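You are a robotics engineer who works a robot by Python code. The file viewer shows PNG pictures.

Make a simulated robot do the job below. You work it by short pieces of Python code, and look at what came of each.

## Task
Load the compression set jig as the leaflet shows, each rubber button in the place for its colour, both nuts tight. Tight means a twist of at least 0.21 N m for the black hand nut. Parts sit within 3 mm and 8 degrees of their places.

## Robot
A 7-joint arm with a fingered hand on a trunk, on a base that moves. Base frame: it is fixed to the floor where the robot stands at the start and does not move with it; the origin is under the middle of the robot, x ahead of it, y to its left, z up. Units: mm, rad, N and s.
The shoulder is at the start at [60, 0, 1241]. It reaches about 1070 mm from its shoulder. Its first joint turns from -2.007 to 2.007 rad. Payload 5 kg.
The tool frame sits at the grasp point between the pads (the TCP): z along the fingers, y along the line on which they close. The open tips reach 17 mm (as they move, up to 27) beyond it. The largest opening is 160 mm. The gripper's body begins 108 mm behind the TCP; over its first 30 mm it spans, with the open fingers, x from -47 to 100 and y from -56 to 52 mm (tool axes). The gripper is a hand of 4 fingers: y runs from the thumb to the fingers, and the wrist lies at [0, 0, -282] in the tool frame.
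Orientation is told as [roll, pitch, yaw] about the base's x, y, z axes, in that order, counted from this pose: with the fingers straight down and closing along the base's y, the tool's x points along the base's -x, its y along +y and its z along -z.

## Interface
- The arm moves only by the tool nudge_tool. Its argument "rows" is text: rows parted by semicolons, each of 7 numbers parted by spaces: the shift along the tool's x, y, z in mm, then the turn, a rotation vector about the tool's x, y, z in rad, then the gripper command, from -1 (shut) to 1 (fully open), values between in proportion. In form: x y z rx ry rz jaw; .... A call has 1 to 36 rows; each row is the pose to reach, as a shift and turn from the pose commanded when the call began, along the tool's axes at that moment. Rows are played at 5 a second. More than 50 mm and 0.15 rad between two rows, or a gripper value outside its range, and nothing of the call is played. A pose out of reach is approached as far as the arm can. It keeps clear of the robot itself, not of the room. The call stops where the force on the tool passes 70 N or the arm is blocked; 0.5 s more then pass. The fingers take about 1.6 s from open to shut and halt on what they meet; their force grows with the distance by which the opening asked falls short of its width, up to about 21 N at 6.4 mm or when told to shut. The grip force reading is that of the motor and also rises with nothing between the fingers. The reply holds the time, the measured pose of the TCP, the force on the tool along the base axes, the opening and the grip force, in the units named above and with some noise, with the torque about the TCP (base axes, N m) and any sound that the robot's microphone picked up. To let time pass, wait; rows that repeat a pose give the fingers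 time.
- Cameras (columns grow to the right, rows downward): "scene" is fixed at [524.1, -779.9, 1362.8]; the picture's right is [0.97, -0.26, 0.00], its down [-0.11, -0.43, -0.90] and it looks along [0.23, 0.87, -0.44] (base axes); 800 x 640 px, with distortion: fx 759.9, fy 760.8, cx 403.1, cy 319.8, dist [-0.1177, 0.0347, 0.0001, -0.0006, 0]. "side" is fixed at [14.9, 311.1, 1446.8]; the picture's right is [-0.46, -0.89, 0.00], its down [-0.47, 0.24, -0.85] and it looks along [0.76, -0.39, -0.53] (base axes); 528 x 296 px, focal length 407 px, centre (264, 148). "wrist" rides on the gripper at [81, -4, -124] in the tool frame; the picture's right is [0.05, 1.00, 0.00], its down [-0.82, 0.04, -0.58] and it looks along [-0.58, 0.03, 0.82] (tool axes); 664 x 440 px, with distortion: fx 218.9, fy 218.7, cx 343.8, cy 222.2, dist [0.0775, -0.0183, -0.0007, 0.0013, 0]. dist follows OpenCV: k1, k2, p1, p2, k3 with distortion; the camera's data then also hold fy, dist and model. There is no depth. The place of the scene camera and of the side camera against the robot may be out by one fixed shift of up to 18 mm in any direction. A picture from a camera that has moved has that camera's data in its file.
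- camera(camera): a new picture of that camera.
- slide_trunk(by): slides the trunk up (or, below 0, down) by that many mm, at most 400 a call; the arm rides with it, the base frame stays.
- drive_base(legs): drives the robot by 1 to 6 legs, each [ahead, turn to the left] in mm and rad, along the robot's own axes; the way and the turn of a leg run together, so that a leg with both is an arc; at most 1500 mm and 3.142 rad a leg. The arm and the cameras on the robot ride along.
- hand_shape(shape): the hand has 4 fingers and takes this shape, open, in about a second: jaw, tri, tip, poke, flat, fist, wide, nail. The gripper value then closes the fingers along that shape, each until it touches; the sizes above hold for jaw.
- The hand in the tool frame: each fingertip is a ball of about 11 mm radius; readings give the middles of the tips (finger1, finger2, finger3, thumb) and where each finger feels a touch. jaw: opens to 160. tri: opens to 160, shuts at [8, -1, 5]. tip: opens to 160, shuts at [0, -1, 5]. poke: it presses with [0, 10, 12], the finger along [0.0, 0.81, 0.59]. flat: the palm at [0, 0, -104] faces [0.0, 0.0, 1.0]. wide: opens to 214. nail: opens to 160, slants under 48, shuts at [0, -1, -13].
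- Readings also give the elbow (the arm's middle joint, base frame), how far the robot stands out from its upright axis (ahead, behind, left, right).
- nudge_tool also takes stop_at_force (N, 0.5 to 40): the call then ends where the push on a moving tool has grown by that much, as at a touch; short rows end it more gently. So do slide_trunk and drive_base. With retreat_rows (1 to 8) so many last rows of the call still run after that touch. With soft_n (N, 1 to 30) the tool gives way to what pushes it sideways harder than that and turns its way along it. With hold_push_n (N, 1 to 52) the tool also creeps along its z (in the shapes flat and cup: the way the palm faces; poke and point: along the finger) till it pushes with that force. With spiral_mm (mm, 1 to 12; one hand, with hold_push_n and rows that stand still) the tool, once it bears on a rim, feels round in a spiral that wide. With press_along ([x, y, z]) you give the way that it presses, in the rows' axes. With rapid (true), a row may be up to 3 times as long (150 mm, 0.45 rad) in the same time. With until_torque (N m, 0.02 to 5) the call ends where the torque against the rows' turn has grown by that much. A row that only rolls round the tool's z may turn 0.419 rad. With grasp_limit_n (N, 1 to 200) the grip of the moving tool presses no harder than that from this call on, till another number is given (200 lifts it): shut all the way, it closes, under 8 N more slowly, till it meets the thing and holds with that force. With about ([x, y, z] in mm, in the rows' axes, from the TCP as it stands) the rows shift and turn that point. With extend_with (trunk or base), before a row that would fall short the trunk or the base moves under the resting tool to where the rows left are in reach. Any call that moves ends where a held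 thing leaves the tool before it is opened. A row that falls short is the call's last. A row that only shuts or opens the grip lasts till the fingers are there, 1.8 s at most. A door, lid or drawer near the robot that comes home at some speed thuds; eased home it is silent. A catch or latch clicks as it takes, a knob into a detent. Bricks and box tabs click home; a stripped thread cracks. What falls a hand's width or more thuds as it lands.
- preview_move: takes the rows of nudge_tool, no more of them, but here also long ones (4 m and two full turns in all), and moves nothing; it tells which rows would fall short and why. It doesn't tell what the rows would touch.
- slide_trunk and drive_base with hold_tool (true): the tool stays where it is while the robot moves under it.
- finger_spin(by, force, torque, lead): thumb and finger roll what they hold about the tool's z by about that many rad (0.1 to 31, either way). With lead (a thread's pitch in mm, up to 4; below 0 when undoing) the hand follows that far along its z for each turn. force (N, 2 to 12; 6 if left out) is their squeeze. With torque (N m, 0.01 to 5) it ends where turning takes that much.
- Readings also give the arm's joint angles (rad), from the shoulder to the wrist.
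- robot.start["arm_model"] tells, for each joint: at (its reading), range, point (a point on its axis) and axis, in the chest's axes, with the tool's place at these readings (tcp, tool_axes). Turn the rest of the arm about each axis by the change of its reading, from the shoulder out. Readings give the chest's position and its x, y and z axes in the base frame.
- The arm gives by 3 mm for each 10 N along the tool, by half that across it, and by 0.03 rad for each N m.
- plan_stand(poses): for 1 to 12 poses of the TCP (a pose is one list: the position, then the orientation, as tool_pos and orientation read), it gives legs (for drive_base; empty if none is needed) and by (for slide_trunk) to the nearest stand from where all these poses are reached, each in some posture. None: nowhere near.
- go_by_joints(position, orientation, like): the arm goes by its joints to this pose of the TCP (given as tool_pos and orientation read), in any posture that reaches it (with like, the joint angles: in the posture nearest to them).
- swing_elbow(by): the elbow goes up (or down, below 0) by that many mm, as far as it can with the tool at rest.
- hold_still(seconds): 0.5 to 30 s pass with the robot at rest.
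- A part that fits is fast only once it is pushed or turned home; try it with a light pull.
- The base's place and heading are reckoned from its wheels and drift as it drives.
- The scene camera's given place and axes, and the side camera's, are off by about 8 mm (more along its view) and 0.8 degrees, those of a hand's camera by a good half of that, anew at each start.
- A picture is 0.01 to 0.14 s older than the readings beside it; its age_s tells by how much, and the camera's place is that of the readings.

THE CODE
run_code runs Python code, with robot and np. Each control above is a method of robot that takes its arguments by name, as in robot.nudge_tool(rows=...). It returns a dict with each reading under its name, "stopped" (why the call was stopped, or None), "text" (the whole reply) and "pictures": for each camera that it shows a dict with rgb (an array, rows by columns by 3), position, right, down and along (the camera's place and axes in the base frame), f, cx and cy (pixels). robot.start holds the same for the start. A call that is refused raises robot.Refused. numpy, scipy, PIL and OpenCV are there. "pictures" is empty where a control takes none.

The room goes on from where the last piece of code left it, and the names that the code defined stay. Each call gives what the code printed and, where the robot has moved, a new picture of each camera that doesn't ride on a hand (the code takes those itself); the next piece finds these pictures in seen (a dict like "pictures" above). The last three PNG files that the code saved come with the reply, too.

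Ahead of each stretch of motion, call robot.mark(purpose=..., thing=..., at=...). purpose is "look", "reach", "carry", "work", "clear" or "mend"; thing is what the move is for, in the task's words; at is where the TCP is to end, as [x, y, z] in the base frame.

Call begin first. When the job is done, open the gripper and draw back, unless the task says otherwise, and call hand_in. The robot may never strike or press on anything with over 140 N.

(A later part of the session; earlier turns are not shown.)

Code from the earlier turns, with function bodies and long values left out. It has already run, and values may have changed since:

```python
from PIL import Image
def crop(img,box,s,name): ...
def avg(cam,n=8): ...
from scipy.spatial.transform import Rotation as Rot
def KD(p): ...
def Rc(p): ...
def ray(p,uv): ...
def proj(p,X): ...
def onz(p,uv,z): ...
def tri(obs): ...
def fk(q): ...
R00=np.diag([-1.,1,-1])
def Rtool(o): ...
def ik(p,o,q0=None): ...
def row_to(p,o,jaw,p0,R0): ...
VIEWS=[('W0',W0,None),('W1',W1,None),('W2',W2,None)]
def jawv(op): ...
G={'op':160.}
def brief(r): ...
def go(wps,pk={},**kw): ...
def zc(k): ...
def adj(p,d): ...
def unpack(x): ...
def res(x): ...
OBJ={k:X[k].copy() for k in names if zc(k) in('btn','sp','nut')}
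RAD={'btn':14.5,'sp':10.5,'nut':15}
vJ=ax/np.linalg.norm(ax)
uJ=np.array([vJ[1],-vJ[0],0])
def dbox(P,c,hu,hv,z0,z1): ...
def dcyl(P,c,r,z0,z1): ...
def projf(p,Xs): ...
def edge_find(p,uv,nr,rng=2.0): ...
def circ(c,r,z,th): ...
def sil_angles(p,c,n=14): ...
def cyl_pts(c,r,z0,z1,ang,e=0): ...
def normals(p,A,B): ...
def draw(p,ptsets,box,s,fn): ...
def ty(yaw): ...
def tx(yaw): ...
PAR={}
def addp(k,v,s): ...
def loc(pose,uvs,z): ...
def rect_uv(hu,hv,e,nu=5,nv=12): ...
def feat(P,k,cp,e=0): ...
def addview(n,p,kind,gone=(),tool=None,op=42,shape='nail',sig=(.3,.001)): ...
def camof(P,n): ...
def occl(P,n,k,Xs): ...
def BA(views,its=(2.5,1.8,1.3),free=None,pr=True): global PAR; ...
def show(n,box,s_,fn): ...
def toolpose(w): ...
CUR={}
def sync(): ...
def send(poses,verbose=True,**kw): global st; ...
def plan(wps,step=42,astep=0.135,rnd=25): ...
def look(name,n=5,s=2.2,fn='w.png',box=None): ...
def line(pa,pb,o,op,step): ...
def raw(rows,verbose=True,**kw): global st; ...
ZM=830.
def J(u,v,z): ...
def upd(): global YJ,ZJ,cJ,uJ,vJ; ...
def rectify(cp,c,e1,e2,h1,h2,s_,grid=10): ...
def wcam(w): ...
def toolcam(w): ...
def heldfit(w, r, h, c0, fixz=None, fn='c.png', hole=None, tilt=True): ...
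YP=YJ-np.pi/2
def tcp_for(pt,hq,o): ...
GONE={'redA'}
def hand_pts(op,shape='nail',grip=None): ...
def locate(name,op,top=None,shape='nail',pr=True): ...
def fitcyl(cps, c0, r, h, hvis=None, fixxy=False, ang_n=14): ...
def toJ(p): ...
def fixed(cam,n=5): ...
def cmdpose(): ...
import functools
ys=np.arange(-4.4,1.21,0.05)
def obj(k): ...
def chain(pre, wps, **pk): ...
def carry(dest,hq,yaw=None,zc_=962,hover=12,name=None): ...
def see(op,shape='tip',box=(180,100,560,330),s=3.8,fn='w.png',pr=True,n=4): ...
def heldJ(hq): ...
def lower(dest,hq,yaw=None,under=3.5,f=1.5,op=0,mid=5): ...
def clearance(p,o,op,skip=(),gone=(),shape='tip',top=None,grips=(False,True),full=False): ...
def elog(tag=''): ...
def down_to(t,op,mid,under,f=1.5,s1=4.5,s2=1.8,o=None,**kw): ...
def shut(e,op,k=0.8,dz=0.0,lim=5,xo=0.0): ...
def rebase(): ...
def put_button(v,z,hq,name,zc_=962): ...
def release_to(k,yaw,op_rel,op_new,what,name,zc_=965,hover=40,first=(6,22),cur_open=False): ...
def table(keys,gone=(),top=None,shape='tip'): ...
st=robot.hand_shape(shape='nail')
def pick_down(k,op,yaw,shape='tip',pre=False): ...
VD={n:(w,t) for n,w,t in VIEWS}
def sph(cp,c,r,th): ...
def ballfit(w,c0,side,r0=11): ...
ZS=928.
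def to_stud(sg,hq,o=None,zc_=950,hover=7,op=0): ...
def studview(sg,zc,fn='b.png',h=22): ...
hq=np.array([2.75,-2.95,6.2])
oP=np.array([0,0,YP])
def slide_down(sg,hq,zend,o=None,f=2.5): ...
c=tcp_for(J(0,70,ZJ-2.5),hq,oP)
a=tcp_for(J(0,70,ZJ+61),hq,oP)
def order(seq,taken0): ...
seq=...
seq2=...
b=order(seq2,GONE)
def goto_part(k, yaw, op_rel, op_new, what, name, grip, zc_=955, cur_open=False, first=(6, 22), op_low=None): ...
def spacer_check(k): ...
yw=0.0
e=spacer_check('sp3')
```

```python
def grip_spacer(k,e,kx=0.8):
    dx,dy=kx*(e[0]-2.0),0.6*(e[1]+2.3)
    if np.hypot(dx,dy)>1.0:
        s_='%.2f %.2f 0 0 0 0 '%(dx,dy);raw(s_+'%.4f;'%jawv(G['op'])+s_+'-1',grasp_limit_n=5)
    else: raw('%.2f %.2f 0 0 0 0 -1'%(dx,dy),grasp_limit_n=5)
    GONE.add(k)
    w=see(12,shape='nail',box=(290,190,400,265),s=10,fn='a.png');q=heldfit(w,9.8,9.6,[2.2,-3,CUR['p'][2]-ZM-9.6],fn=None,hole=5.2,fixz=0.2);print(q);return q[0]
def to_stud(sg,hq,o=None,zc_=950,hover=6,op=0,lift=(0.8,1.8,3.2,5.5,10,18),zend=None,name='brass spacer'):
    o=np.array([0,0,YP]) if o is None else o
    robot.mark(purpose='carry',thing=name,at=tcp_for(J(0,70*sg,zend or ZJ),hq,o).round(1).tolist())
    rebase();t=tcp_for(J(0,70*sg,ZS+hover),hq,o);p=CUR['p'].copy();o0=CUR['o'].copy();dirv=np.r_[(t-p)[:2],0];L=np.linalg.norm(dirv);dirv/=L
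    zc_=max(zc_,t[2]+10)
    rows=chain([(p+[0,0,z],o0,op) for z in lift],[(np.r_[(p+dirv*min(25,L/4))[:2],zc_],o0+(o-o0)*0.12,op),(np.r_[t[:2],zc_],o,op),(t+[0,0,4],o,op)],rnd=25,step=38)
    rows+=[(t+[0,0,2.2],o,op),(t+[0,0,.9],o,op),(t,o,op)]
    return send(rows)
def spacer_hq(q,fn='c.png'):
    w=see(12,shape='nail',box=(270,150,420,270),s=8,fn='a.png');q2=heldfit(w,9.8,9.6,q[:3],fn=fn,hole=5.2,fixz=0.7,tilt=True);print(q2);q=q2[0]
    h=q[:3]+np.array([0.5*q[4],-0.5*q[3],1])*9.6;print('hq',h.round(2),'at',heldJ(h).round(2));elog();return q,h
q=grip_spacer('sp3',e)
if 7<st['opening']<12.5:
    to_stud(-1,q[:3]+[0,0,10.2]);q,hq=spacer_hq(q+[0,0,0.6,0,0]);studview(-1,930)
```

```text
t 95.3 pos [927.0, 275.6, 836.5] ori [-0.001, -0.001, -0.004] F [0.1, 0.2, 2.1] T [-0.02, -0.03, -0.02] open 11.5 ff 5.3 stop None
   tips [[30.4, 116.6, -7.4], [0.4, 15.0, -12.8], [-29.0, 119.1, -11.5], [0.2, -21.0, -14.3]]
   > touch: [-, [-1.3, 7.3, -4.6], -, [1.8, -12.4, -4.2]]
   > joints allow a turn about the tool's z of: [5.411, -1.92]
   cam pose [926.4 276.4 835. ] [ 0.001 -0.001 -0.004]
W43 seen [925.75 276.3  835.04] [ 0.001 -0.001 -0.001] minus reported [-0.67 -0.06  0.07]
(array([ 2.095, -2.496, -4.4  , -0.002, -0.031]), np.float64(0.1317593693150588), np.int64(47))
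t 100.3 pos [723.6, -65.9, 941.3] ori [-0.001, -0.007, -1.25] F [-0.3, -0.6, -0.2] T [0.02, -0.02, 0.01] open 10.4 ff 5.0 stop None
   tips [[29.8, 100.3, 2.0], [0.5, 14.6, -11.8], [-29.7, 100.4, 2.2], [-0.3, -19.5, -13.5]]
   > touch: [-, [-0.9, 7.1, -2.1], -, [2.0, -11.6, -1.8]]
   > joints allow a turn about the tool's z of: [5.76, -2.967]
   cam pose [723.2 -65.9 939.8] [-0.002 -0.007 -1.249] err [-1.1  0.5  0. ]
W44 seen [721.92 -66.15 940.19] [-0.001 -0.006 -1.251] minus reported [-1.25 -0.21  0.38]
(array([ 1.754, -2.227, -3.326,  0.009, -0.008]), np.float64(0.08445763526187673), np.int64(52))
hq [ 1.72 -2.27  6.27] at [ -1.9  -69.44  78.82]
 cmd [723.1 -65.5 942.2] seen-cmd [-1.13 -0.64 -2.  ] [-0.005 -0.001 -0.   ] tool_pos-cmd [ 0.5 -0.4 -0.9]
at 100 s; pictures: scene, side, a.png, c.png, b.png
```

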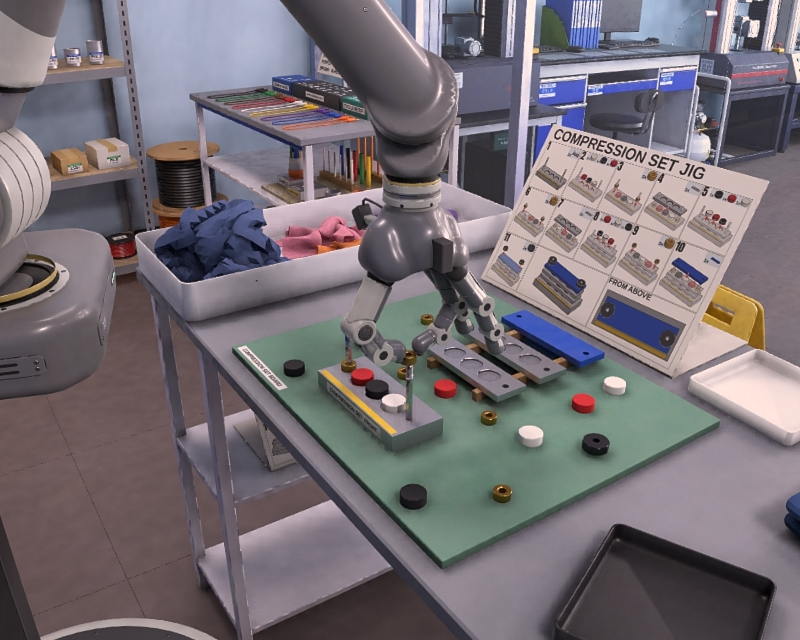

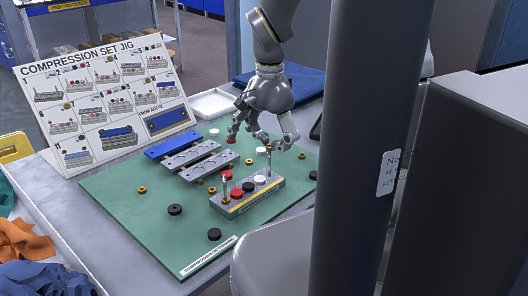

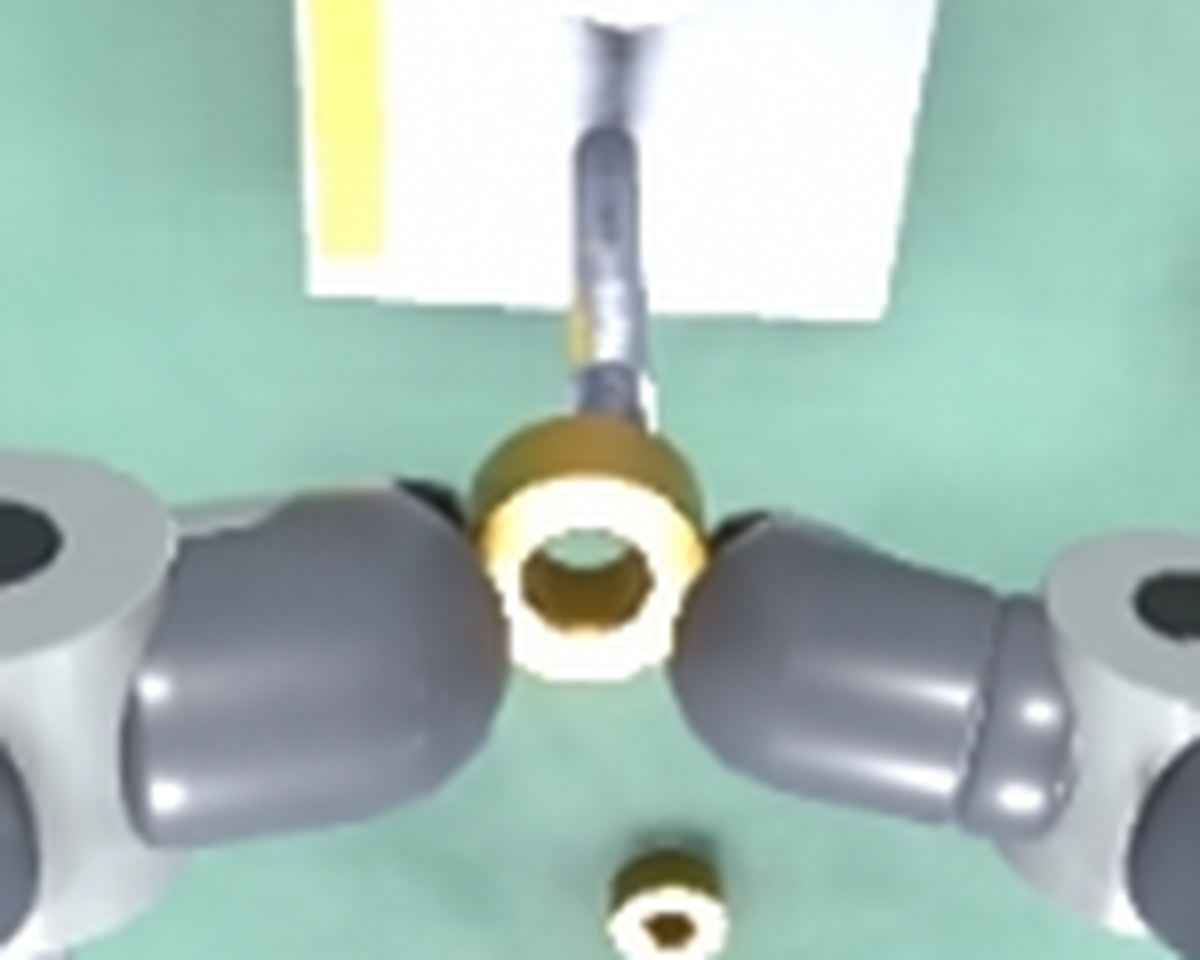

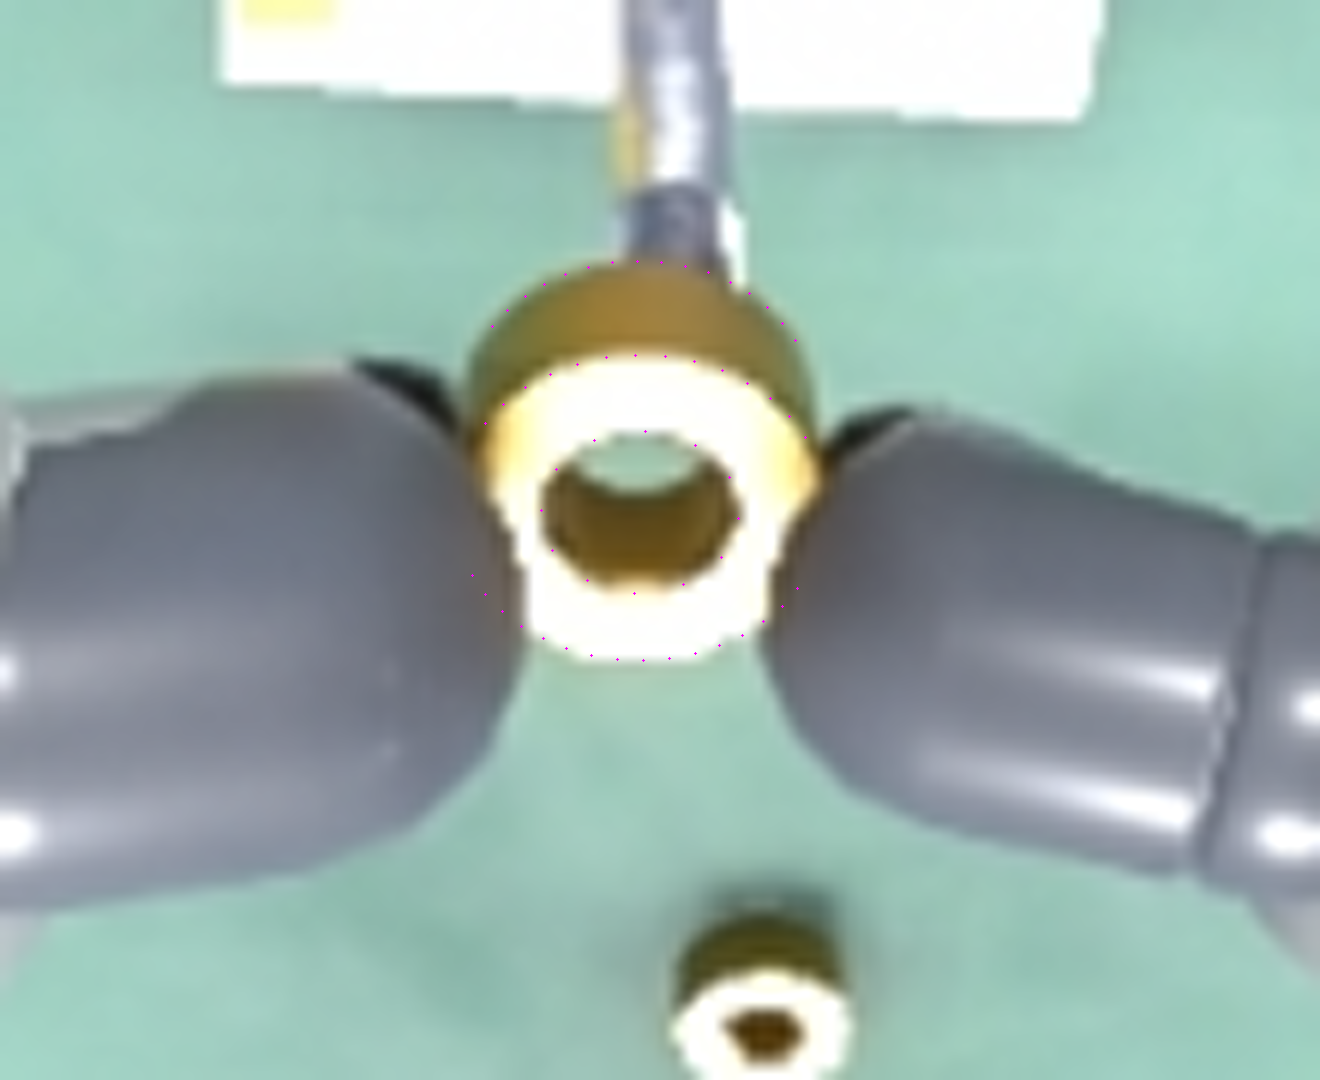

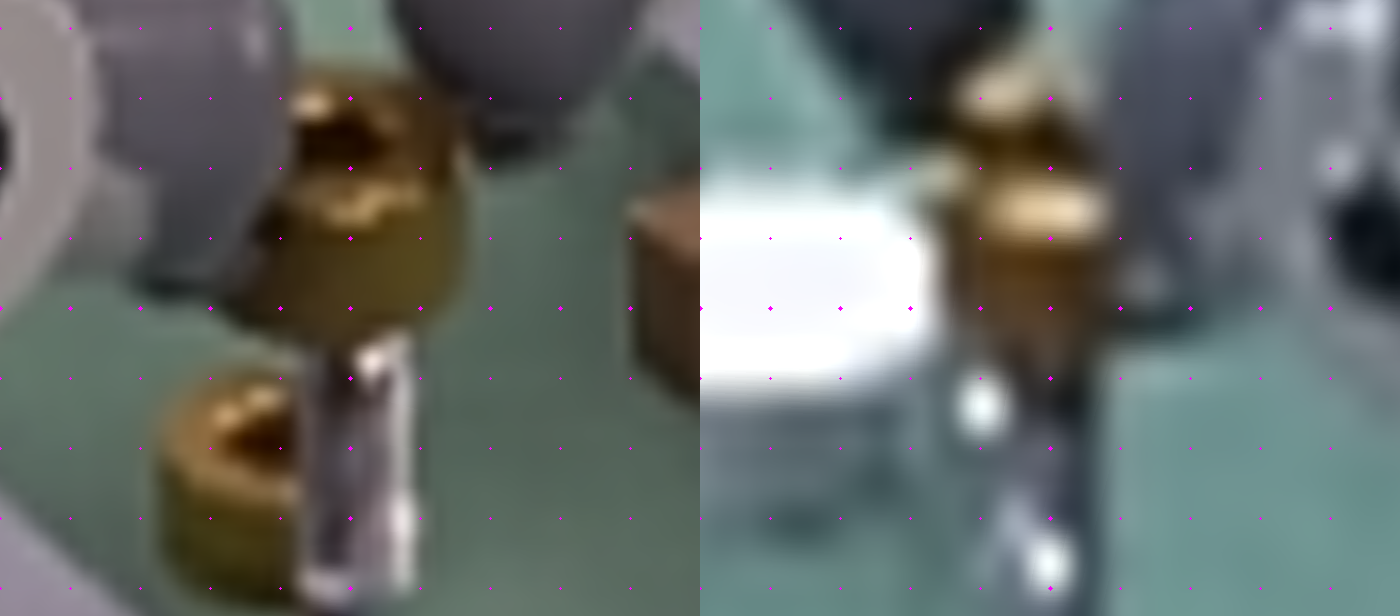

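```python
RB=np.eye(3);BIAS=np.array([-0.95,-0.5,-1.6])
def onto_stud(sg,q,hq,zend):
    rebase();t=tcp_for(J(0,70*sg,ZS+1.5),hq,oP);a=t+[0,0,2]
    send(line(CUR['p'],a,oP,0,2)+line(a,t,oP,0,1.1))
    q,hq=spacer_hq(q,fn=None);e=heldJ(hq)[:2]-[0,70*sg]
    if np.hypot(*e)>1.1: print('not lined up');return q,hq,False
    corr=-0.7*(e[0]*uJ+e[1]*vJ);p=CUR['p'].copy();o=CUR['o'].copy();zb=(p+CUR['R']@hq)[2]
    z=lambda zz:p+corr+[0,0,zz-zb]
    send([(z(zb-0.7),o,0)]+line(z(zb-0.7),z(ZS-9),o,0,2)+line(z(ZS-9),z(zend+5),o,0,4.9)+line(z(zend+5),z(zend-3),o,0,1.9),stop_at_force=4)
    w=see(12,shape='nail',box=(270,150,420,300),s=7,fn='b.png');print('spacer foot',heldJ(hq).round(2),'wanted',zend-ZJ);return q,hq,True
q,hq,ok=onto_stud(-1,q,hq,ZJ)
```

```text
t 101.4 pos [725.2, -64.3, 936.4] ori [-0.001, -0.007, -1.25] F [0.3, 0.4, 0.5] T [-0.02, -0.02, -0.02] open 10.4 ff 5.2 stop None
   tips [[29.8, 100.3, 2.0], [0.5, 14.6, -11.8], [-29.7, 100.4, 2.2], [-0.3, -19.5, -13.5]]
   > touch: [-, [-1.1, 7.2, -1.7], -, [1.8, -12.0, -1.9]]
   > joints allow a turn about the tool's z of: [5.76, -2.967]
   cam pose [724.1 -65.3 935.2] [ 0.    -0.004 -1.249] err [ 0.2  0.8 -0.6]
W45 seen [724.   -65.66 936.06] [ 0.    -0.005 -1.25 ] minus reported [-0.08 -0.36  0.89]
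(array([ 1.6  , -2.221, -3.105,  0.01 , -0.008]), np.float64(0.09107004629800984), np.int64(53))
hq [ 1.56 -2.27  6.49] at [  0.24 -69.78  74.47]
 cmd [725.  -65.7 937.4] seen-cmd [-0.97  0.06 -1.37] [-0.005 -0.002 -0.002] tool_pos-cmd [ 0.2  1.4 -1. ]
t 106.8 pos [725.6, -66.4, 861.9] ori [-0.001, -0.007, -1.25] F [-0.2, -0.9, 2.2] T [-0.01, 0.02, -0.01] open 9.9 ff 5.4 stop stopped in row 24: the force on the tool changed by as much as was asked; the commanded pose now lies on the row's line, as far along as the tool got
   tips [[30.3, 100.6, 2.1], [0.5, 14.6, -11.8], [-29.7, 100.4, 2.2], [-0.4, -20.5, -12.9]]
   > touch: [-, [-0.2, 6.6, -3.4], -, [1.3, -12.3, -2.6]]
   > joints allow a turn about the tool's z of: [5.236, -3.142]
   > stopped in row 24: the force on the tool changed by as much as was asked; the commanded pose now lies on the row's line, as far along as the tool got
   cam pose [724.7 -65.3 861.1] [ 0.001 -0.006 -1.251] err [0.8 0.5 2.5]
W46 seen [724.03 -66.73 861.51] [ 0.001 -0.006 -1.25 ] minus reported [-0.62 -1.41  0.38]
spacer foot [ -0.06 -70.82  -0.08] wanted 0.0
at 107 s; pictures: scene, side, a.png, b.png
```

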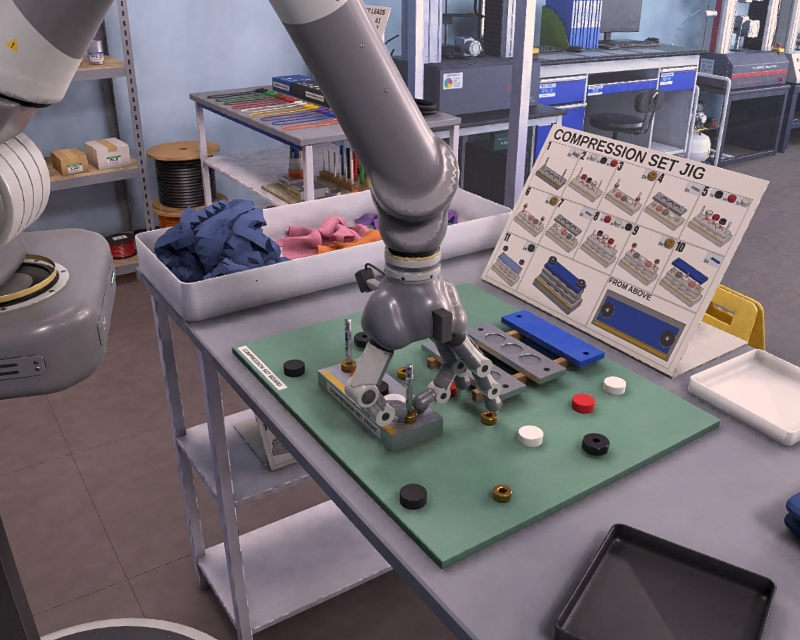

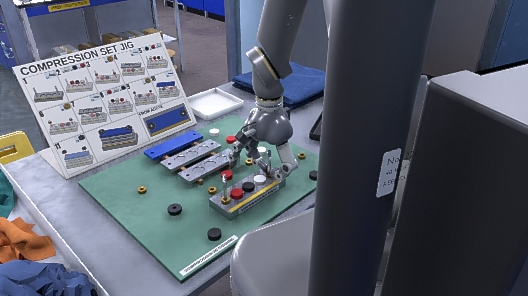

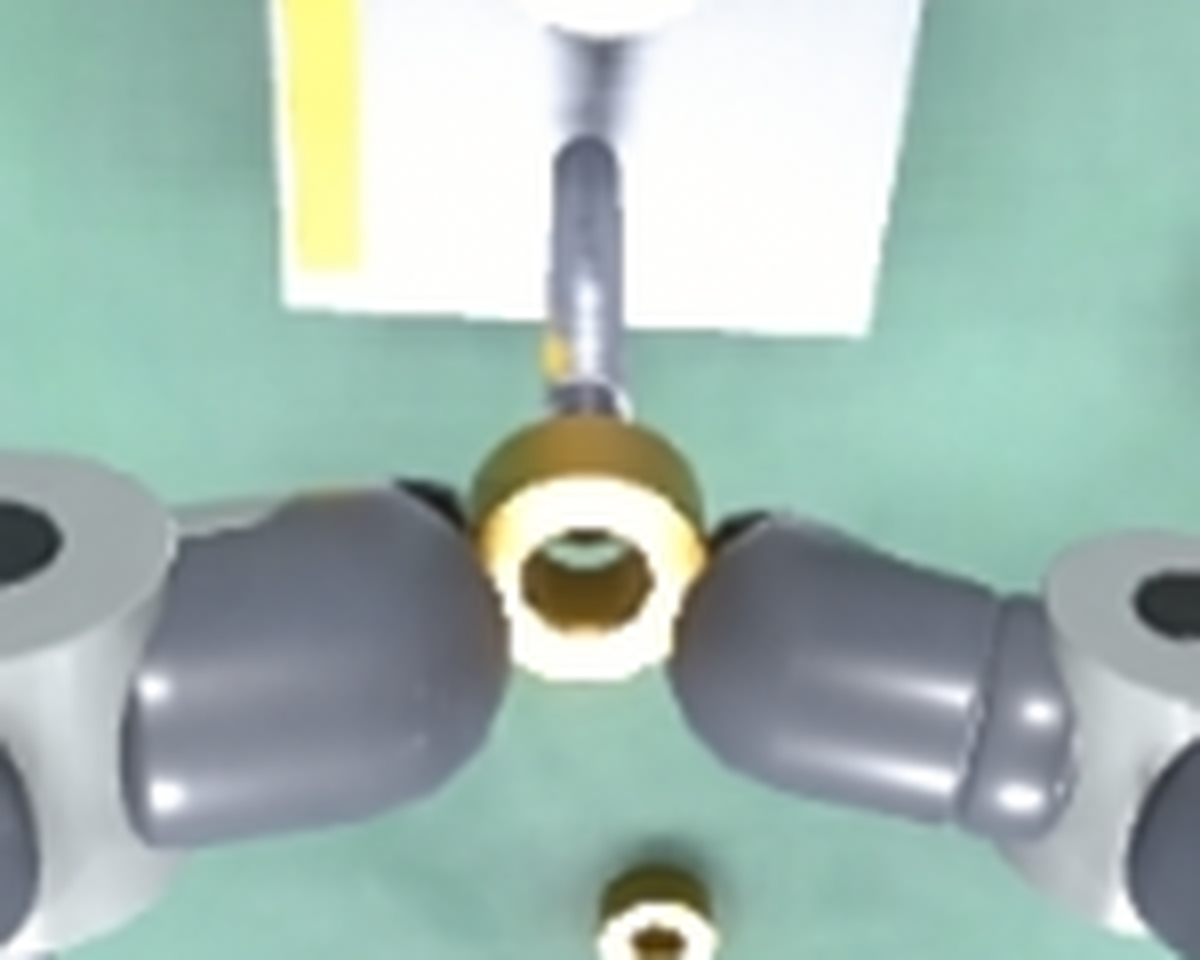

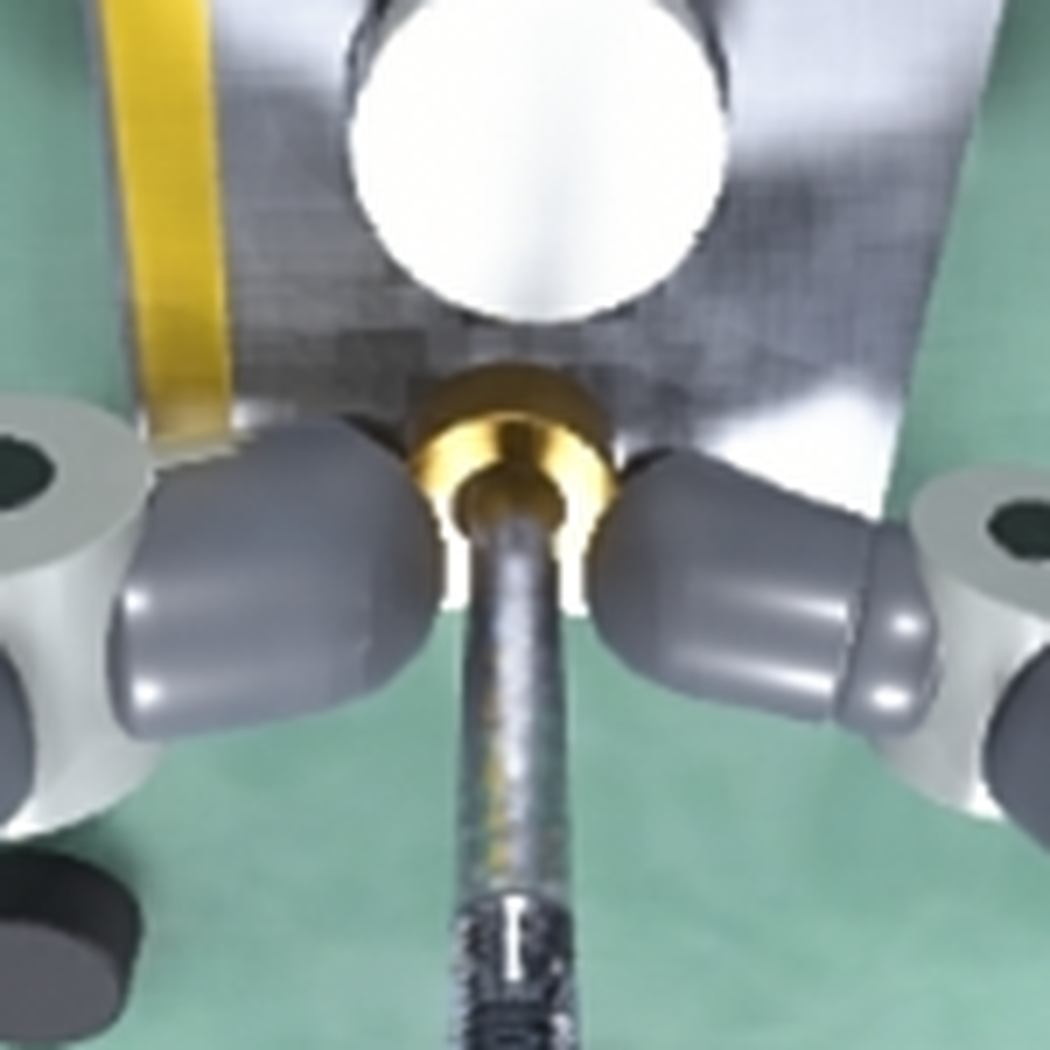

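```python
addview('W11',VD['W11'][0],'W',gone=['redA'],tool=VD['W11'][1],op=34);BA(['W11'],its=(2,1.3),free=['vW11'],pr=False)
c=J(170,0,843)
ims=[rectify(camof(PAR,n),c,-vJ,-uJ,95,110,6,grid=10) for n in('W3',)]
Image.fromarray(ims[0]).save('a.png')
for k in('p1','p2','p3'): print(k,toJ(np.r_[PAR[k][:2],0])[:2].round(2),PAR[k][2]-YJ)
print(toJ(obj('redB')),toJ(obj('sp4')),toJ(obj('sp5')))
w=[w for n,w,t in VIEWS if n=='W26'][0];Image.fromarray(rectify(camof(PAR,'W21'),J(110,0,843),-vJ,-uJ,70,40,10,grid=10)).save('b.png')
c=J(147.3,-2.9-83.2,845);Image.fromarray(rectify(camof(PAR,'S0'),c,uJ,np.array([0,0,-1.]),50,20,14,grid=5)).save('c.png')
```

```text
p1 [147.36  -3.01] -6.456427882134408e-05
p2 [221.67  -0.23] 0.0005285050608473951
p3 [298.58   2.26] 0.0006483018192500745
[ 95.772 -14.301 -25.081] [ 74.622  50.006 -25.081] [100.899 -97.535 -25.081]
at 107 s; pictures: a.png, b.png, c.png
```

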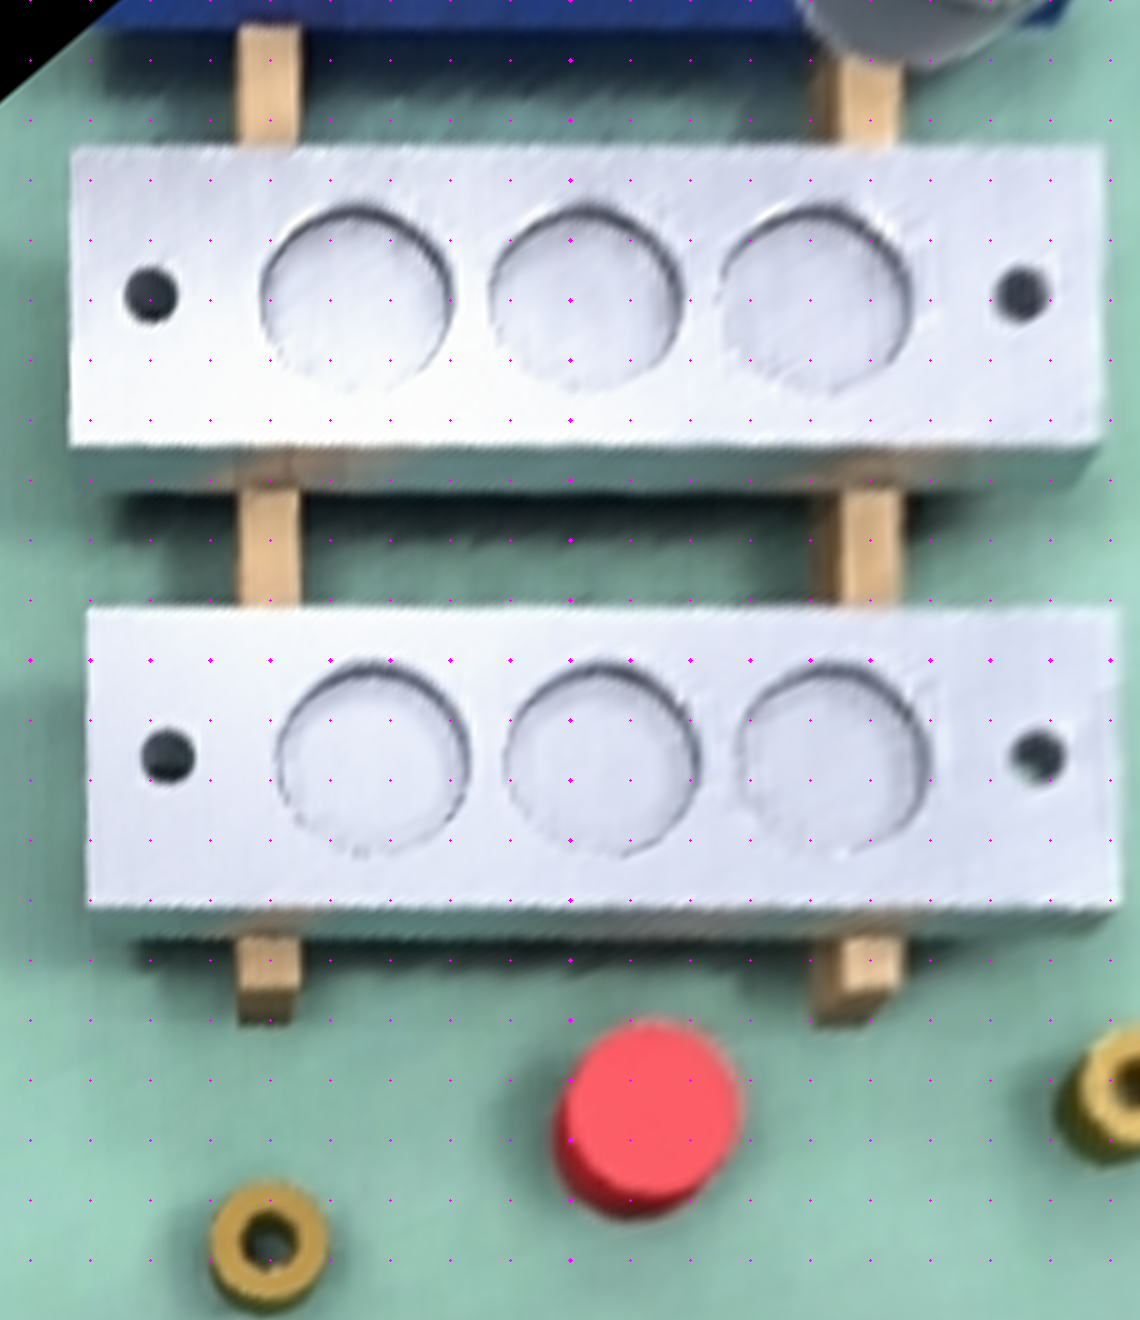

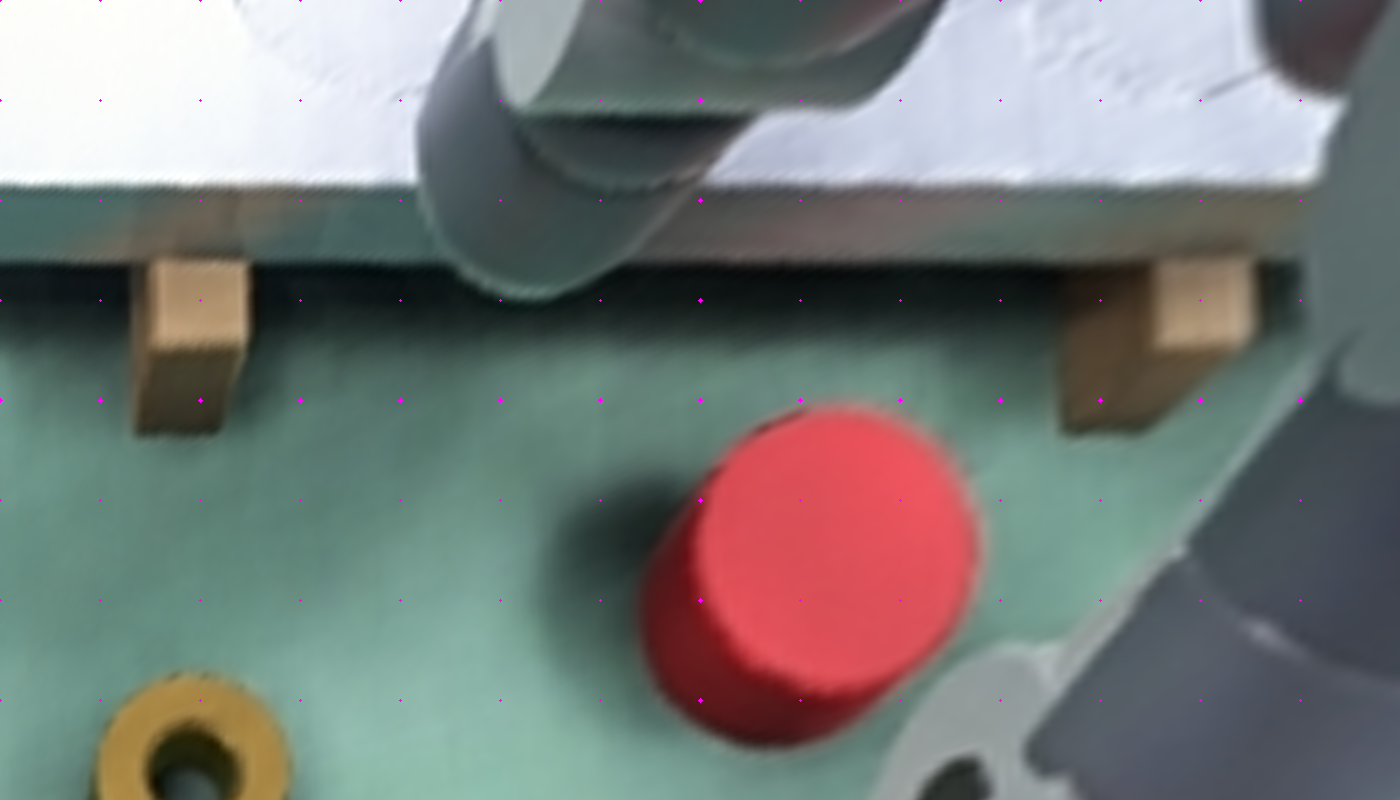

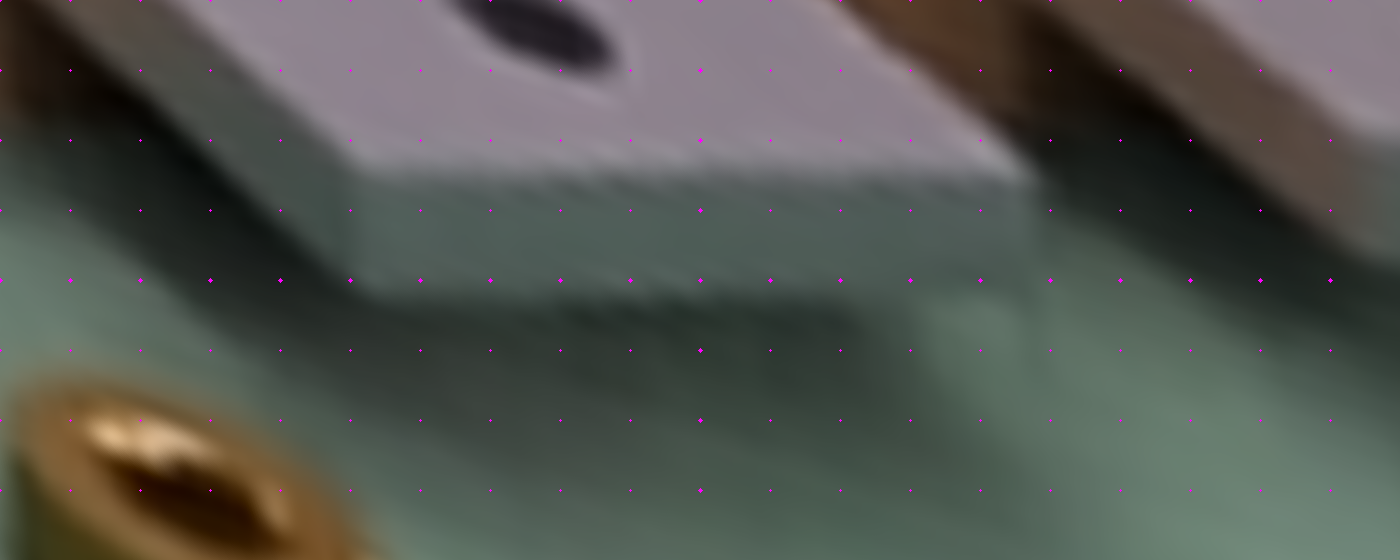

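```python
def ori_of(R,ref=None):
    o=Rot.from_matrix(R@R00.T).as_euler('xyz');o[2]+=2*np.pi*np.round(((YP if ref is None else ref)-o[2])/(2*np.pi));return o
RG=Rtool([0,0,YP])@Rot.from_rotvec([-0.028,0,0]).as_matrix();oG=ori_of(RG);print(oG)
def plate_tcp(u,v,zc=850.0): return J(u,v,zc)-RG@[1.4,0.1,5.0]
tg=plate_tcp(147.36,6.5)
robot.mark(purpose='clear',thing='brass spacer',at=np.r_[CUR['p'][:2],950].round(1).tolist())
raw('0 0 0 0 0 0 %.4f'%jawv(30),verbose=False)
robot.mark(purpose='reach',thing='grey plate',at=tg.round(1).tolist())
rebase();p=CUR['p'].copy();o=CUR['o'].copy()
send(chain([(p+[0,0,6],o,30),(p+[0,0,22],o,30)],[(np.r_[p[:2],958],o,30),(np.r_[(0.5*p+0.5*tg)[:2],950],oG,30),(tg+[0,0,65],oG,30)],rnd=22))
st=robot.hand_shape(shape='jaw');G['op']=160;sync();rebase()
p=CUR['p'].copy()
send([(p+(tg+[0,0,z]-p)*1.0,oG,52) for z in(63,60,57,54,50,46,42,37,32,28,25,24)])
_hp0=hand_pts
def hand_pts(op,shape='nail',grip=None):
    if shape!='jaw': return _hp0(op,shape,grip)
    P,Rr=_hp0(op,'tip',False);P[30:45]=P[0:15]+[30,0,0];P[45:60]=P[0:15]+[-30,0,0];return P,Rr
w=see(52,shape='jaw',box=(200,110,560,330),s=4);elog()
S=avg('scene',6);crop(S['rgb'],(400,310,560,410),9,'a.png')
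```

```text
[ 0.028  0.    -1.247]
t 110.7 pos [836.1, 52.0, 920.3] ori [0.023, 0.001, -1.251] F [0.0, 0.2, -0.1] T [-0.02, -0.02, 0.02] open 30.4 ff 0.1 stop None
   tips [[30.0, 124.1, -14.5], [0.1, 25.9, -11.6], [-29.6, 125.8, -15.1], [0.4, -28.3, -13.0]]
   > joints allow a turn about the tool's z of: [5.061, -2.967]
   cam pose [834.7  53.3 920.2] [ 0.023  0.001 -1.252] err [-2.1  0.5  0.2]
t 114.5 pos [839.4, 54.6, 880.6] ori [0.023, 0.002, -1.251] F [0.8, -0.1, -0.1] T [-0.03, -0.02, 0.0] open 52.8 ff 0.1 stop None
   tips [[30.0, 35.9, 6.8], [0.5, 36.4, 5.4], [-29.8, 37.4, 5.8], [-0.5, -39.5, 3.9]]
   > joints allow a turn about the tool's z of: [4.887, -3.142]
   cam pose [839.4  53.8 880.1] [ 0.026  0.    -1.252] err [2.6 1.1 1.1]
W47 seen [837.72  53.41 879.5 ] [ 0.025  0.001 -1.251] minus reported [-1.69 -0.42 -0.59]
 cmd [837.5  52.9 880.7] seen-cmd [ 0.21  0.51 -1.2 ] [ 0.     0.003 -0.004] tool_pos-cmd [ 1.9  1.7 -0.1]
at 115 s; pictures: scene, side, w.png, a.png
```

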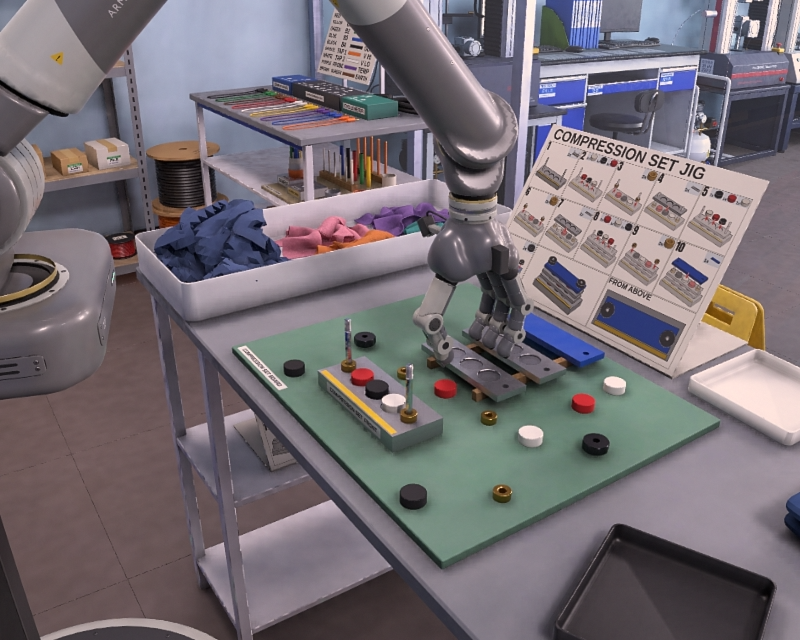

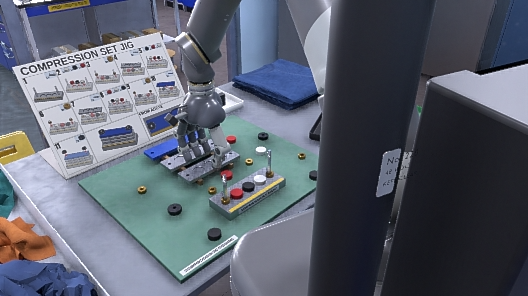

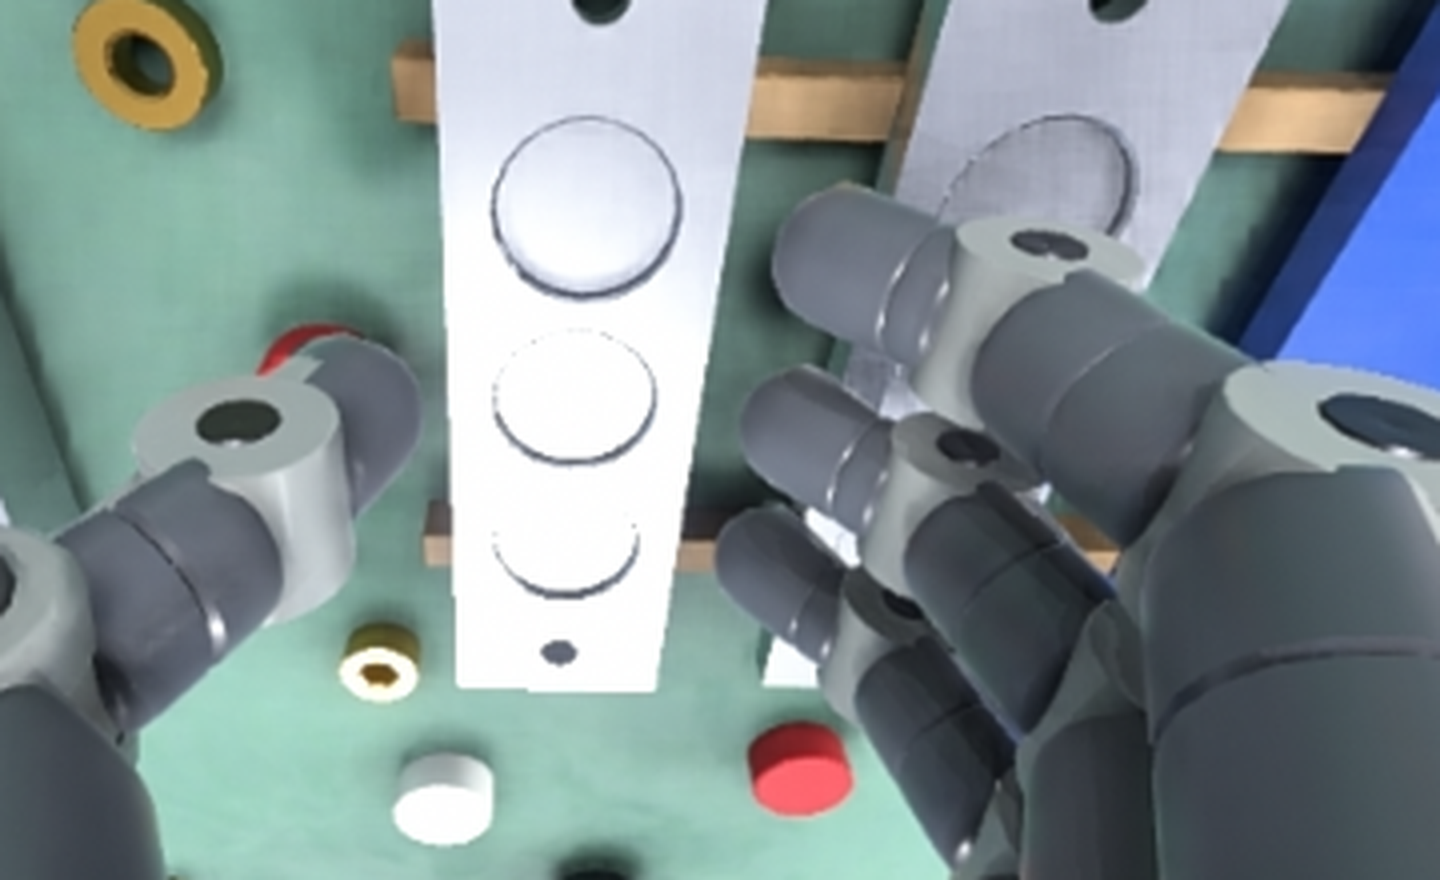

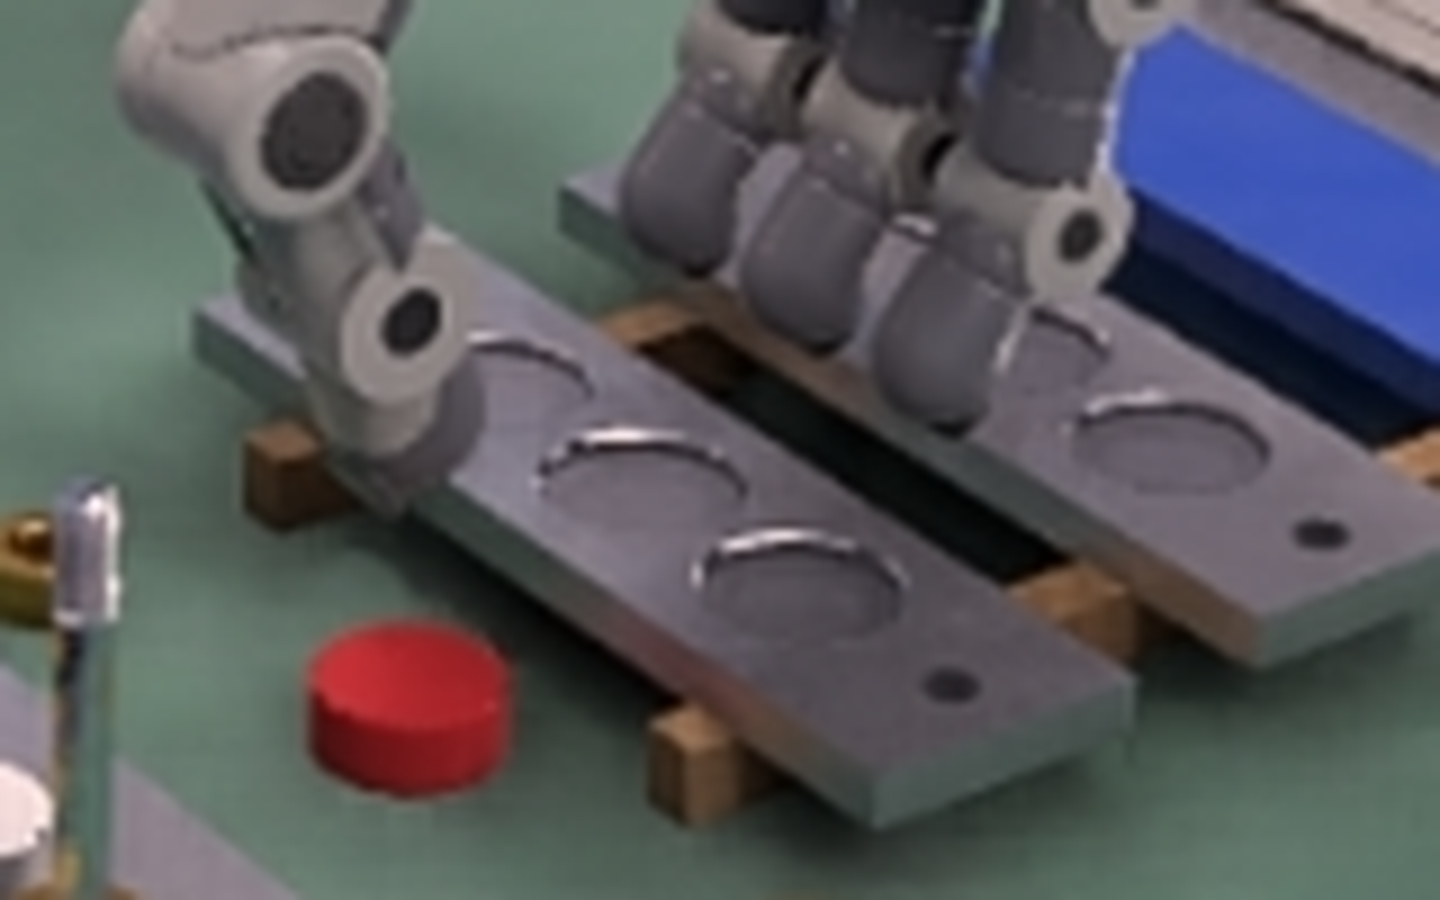

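```python
cp=CUR['cam']
for n,uv in(('f1',(773,255)),('f2',(741,420)),('f3',(716,553)),('th',(421,410))):
    print(n,toJ(onz(cp,np.array(uv)/4+[199.5,109.5],CUR['p'][2]-5)).round(2))
print('plate edges',147.36-24.2,147.36+24.2,'next',221.67-24.2)
print([toJ(CUR['p']+CUR['R']@(np.array(t)+[1.4,0,0])).round(1) for t in st['fingertips']])
```

```text
f1 [173.62  37.56  19.42]
f2 [173.75   8.73  19.42]
f3 [173.9  -20.78  19.42]
th [121.11   8.68  19.42]
plate edges 123.16000000000001 171.56 next 197.47
[array([184.3,  36.7,  18.5]), array([184.7,   7.2,  19.9]), array([185.6, -23.1,  19.6]), array([108.8,   6.5,  19.5])]
at 115 s; pictures: none, as the robot has not moved
```

```python
p=CUR['p'].copy();o=CUR['o'].copy();sh=-0.9*uJ-0.6*vJ
send(line(p,p+sh+[0,0,-5],o,52,2.5)+line(p+sh+[0,0,-5],p+sh+[0,0,-24.5],o,52,3),stop_at_force=2.5)
w=see(52,shape='jaw',box=(200,110,560,330),s=4);cp=CUR['cam']
print([toJ(CUR['p']+CUR['R']@(np.array(t)+[1.4,0,0])).round(1)+[0,0,ZJ] for t in st['fingertips']])
S=avg('scene',6);crop(S['rgb'],(400,310,560,410),9,'a.png')
```

```text
t 116.8 pos [837.2, 51.4, 863.5] ori [0.023, 0.002, -1.251] F [-0.7, -1.3, 0.8] T [-0.03, 0.07, 0.06] open 52.9 ff 0.1 stop stopped in row 9: the force on the tool changed by as much as was asked; the commanded pose now lies on the row's line, as far along as the tool got
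   tips [[30.0, 35.9, 6.8], [0.5, 36.4, 5.4], [-29.8, 37.4, 5.8], [-0.4, -38.8, 4.2]]
   > touch: [-, -, -, [-8.0, -44.0, 18.3]]
   > joints allow a turn about the tool's z of: [4.887, -3.142]
   > stopped in row 9: the force on the tool changed by as much as was asked; the commanded pose now lies on the row's line, as far along as the tool got
   cam pose [836.5  51.7 860.8] [ 0.026  0.001 -1.252] err [-0.5 -0.8  5.8]
W48 seen [835.96  51.51 862.73] [ 0.025  0.    -1.25 ] minus reported [-0.55 -0.24  1.94]
[array([182.   ,  35.5  , 856.781]), array([182.4  ,   6.   , 858.281]), array([183.3  , -24.3  , 857.881]), array([107.2  ,   5.3  , 857.581])]
at 117 s; pictures: scene, side, w.png, a.png
```

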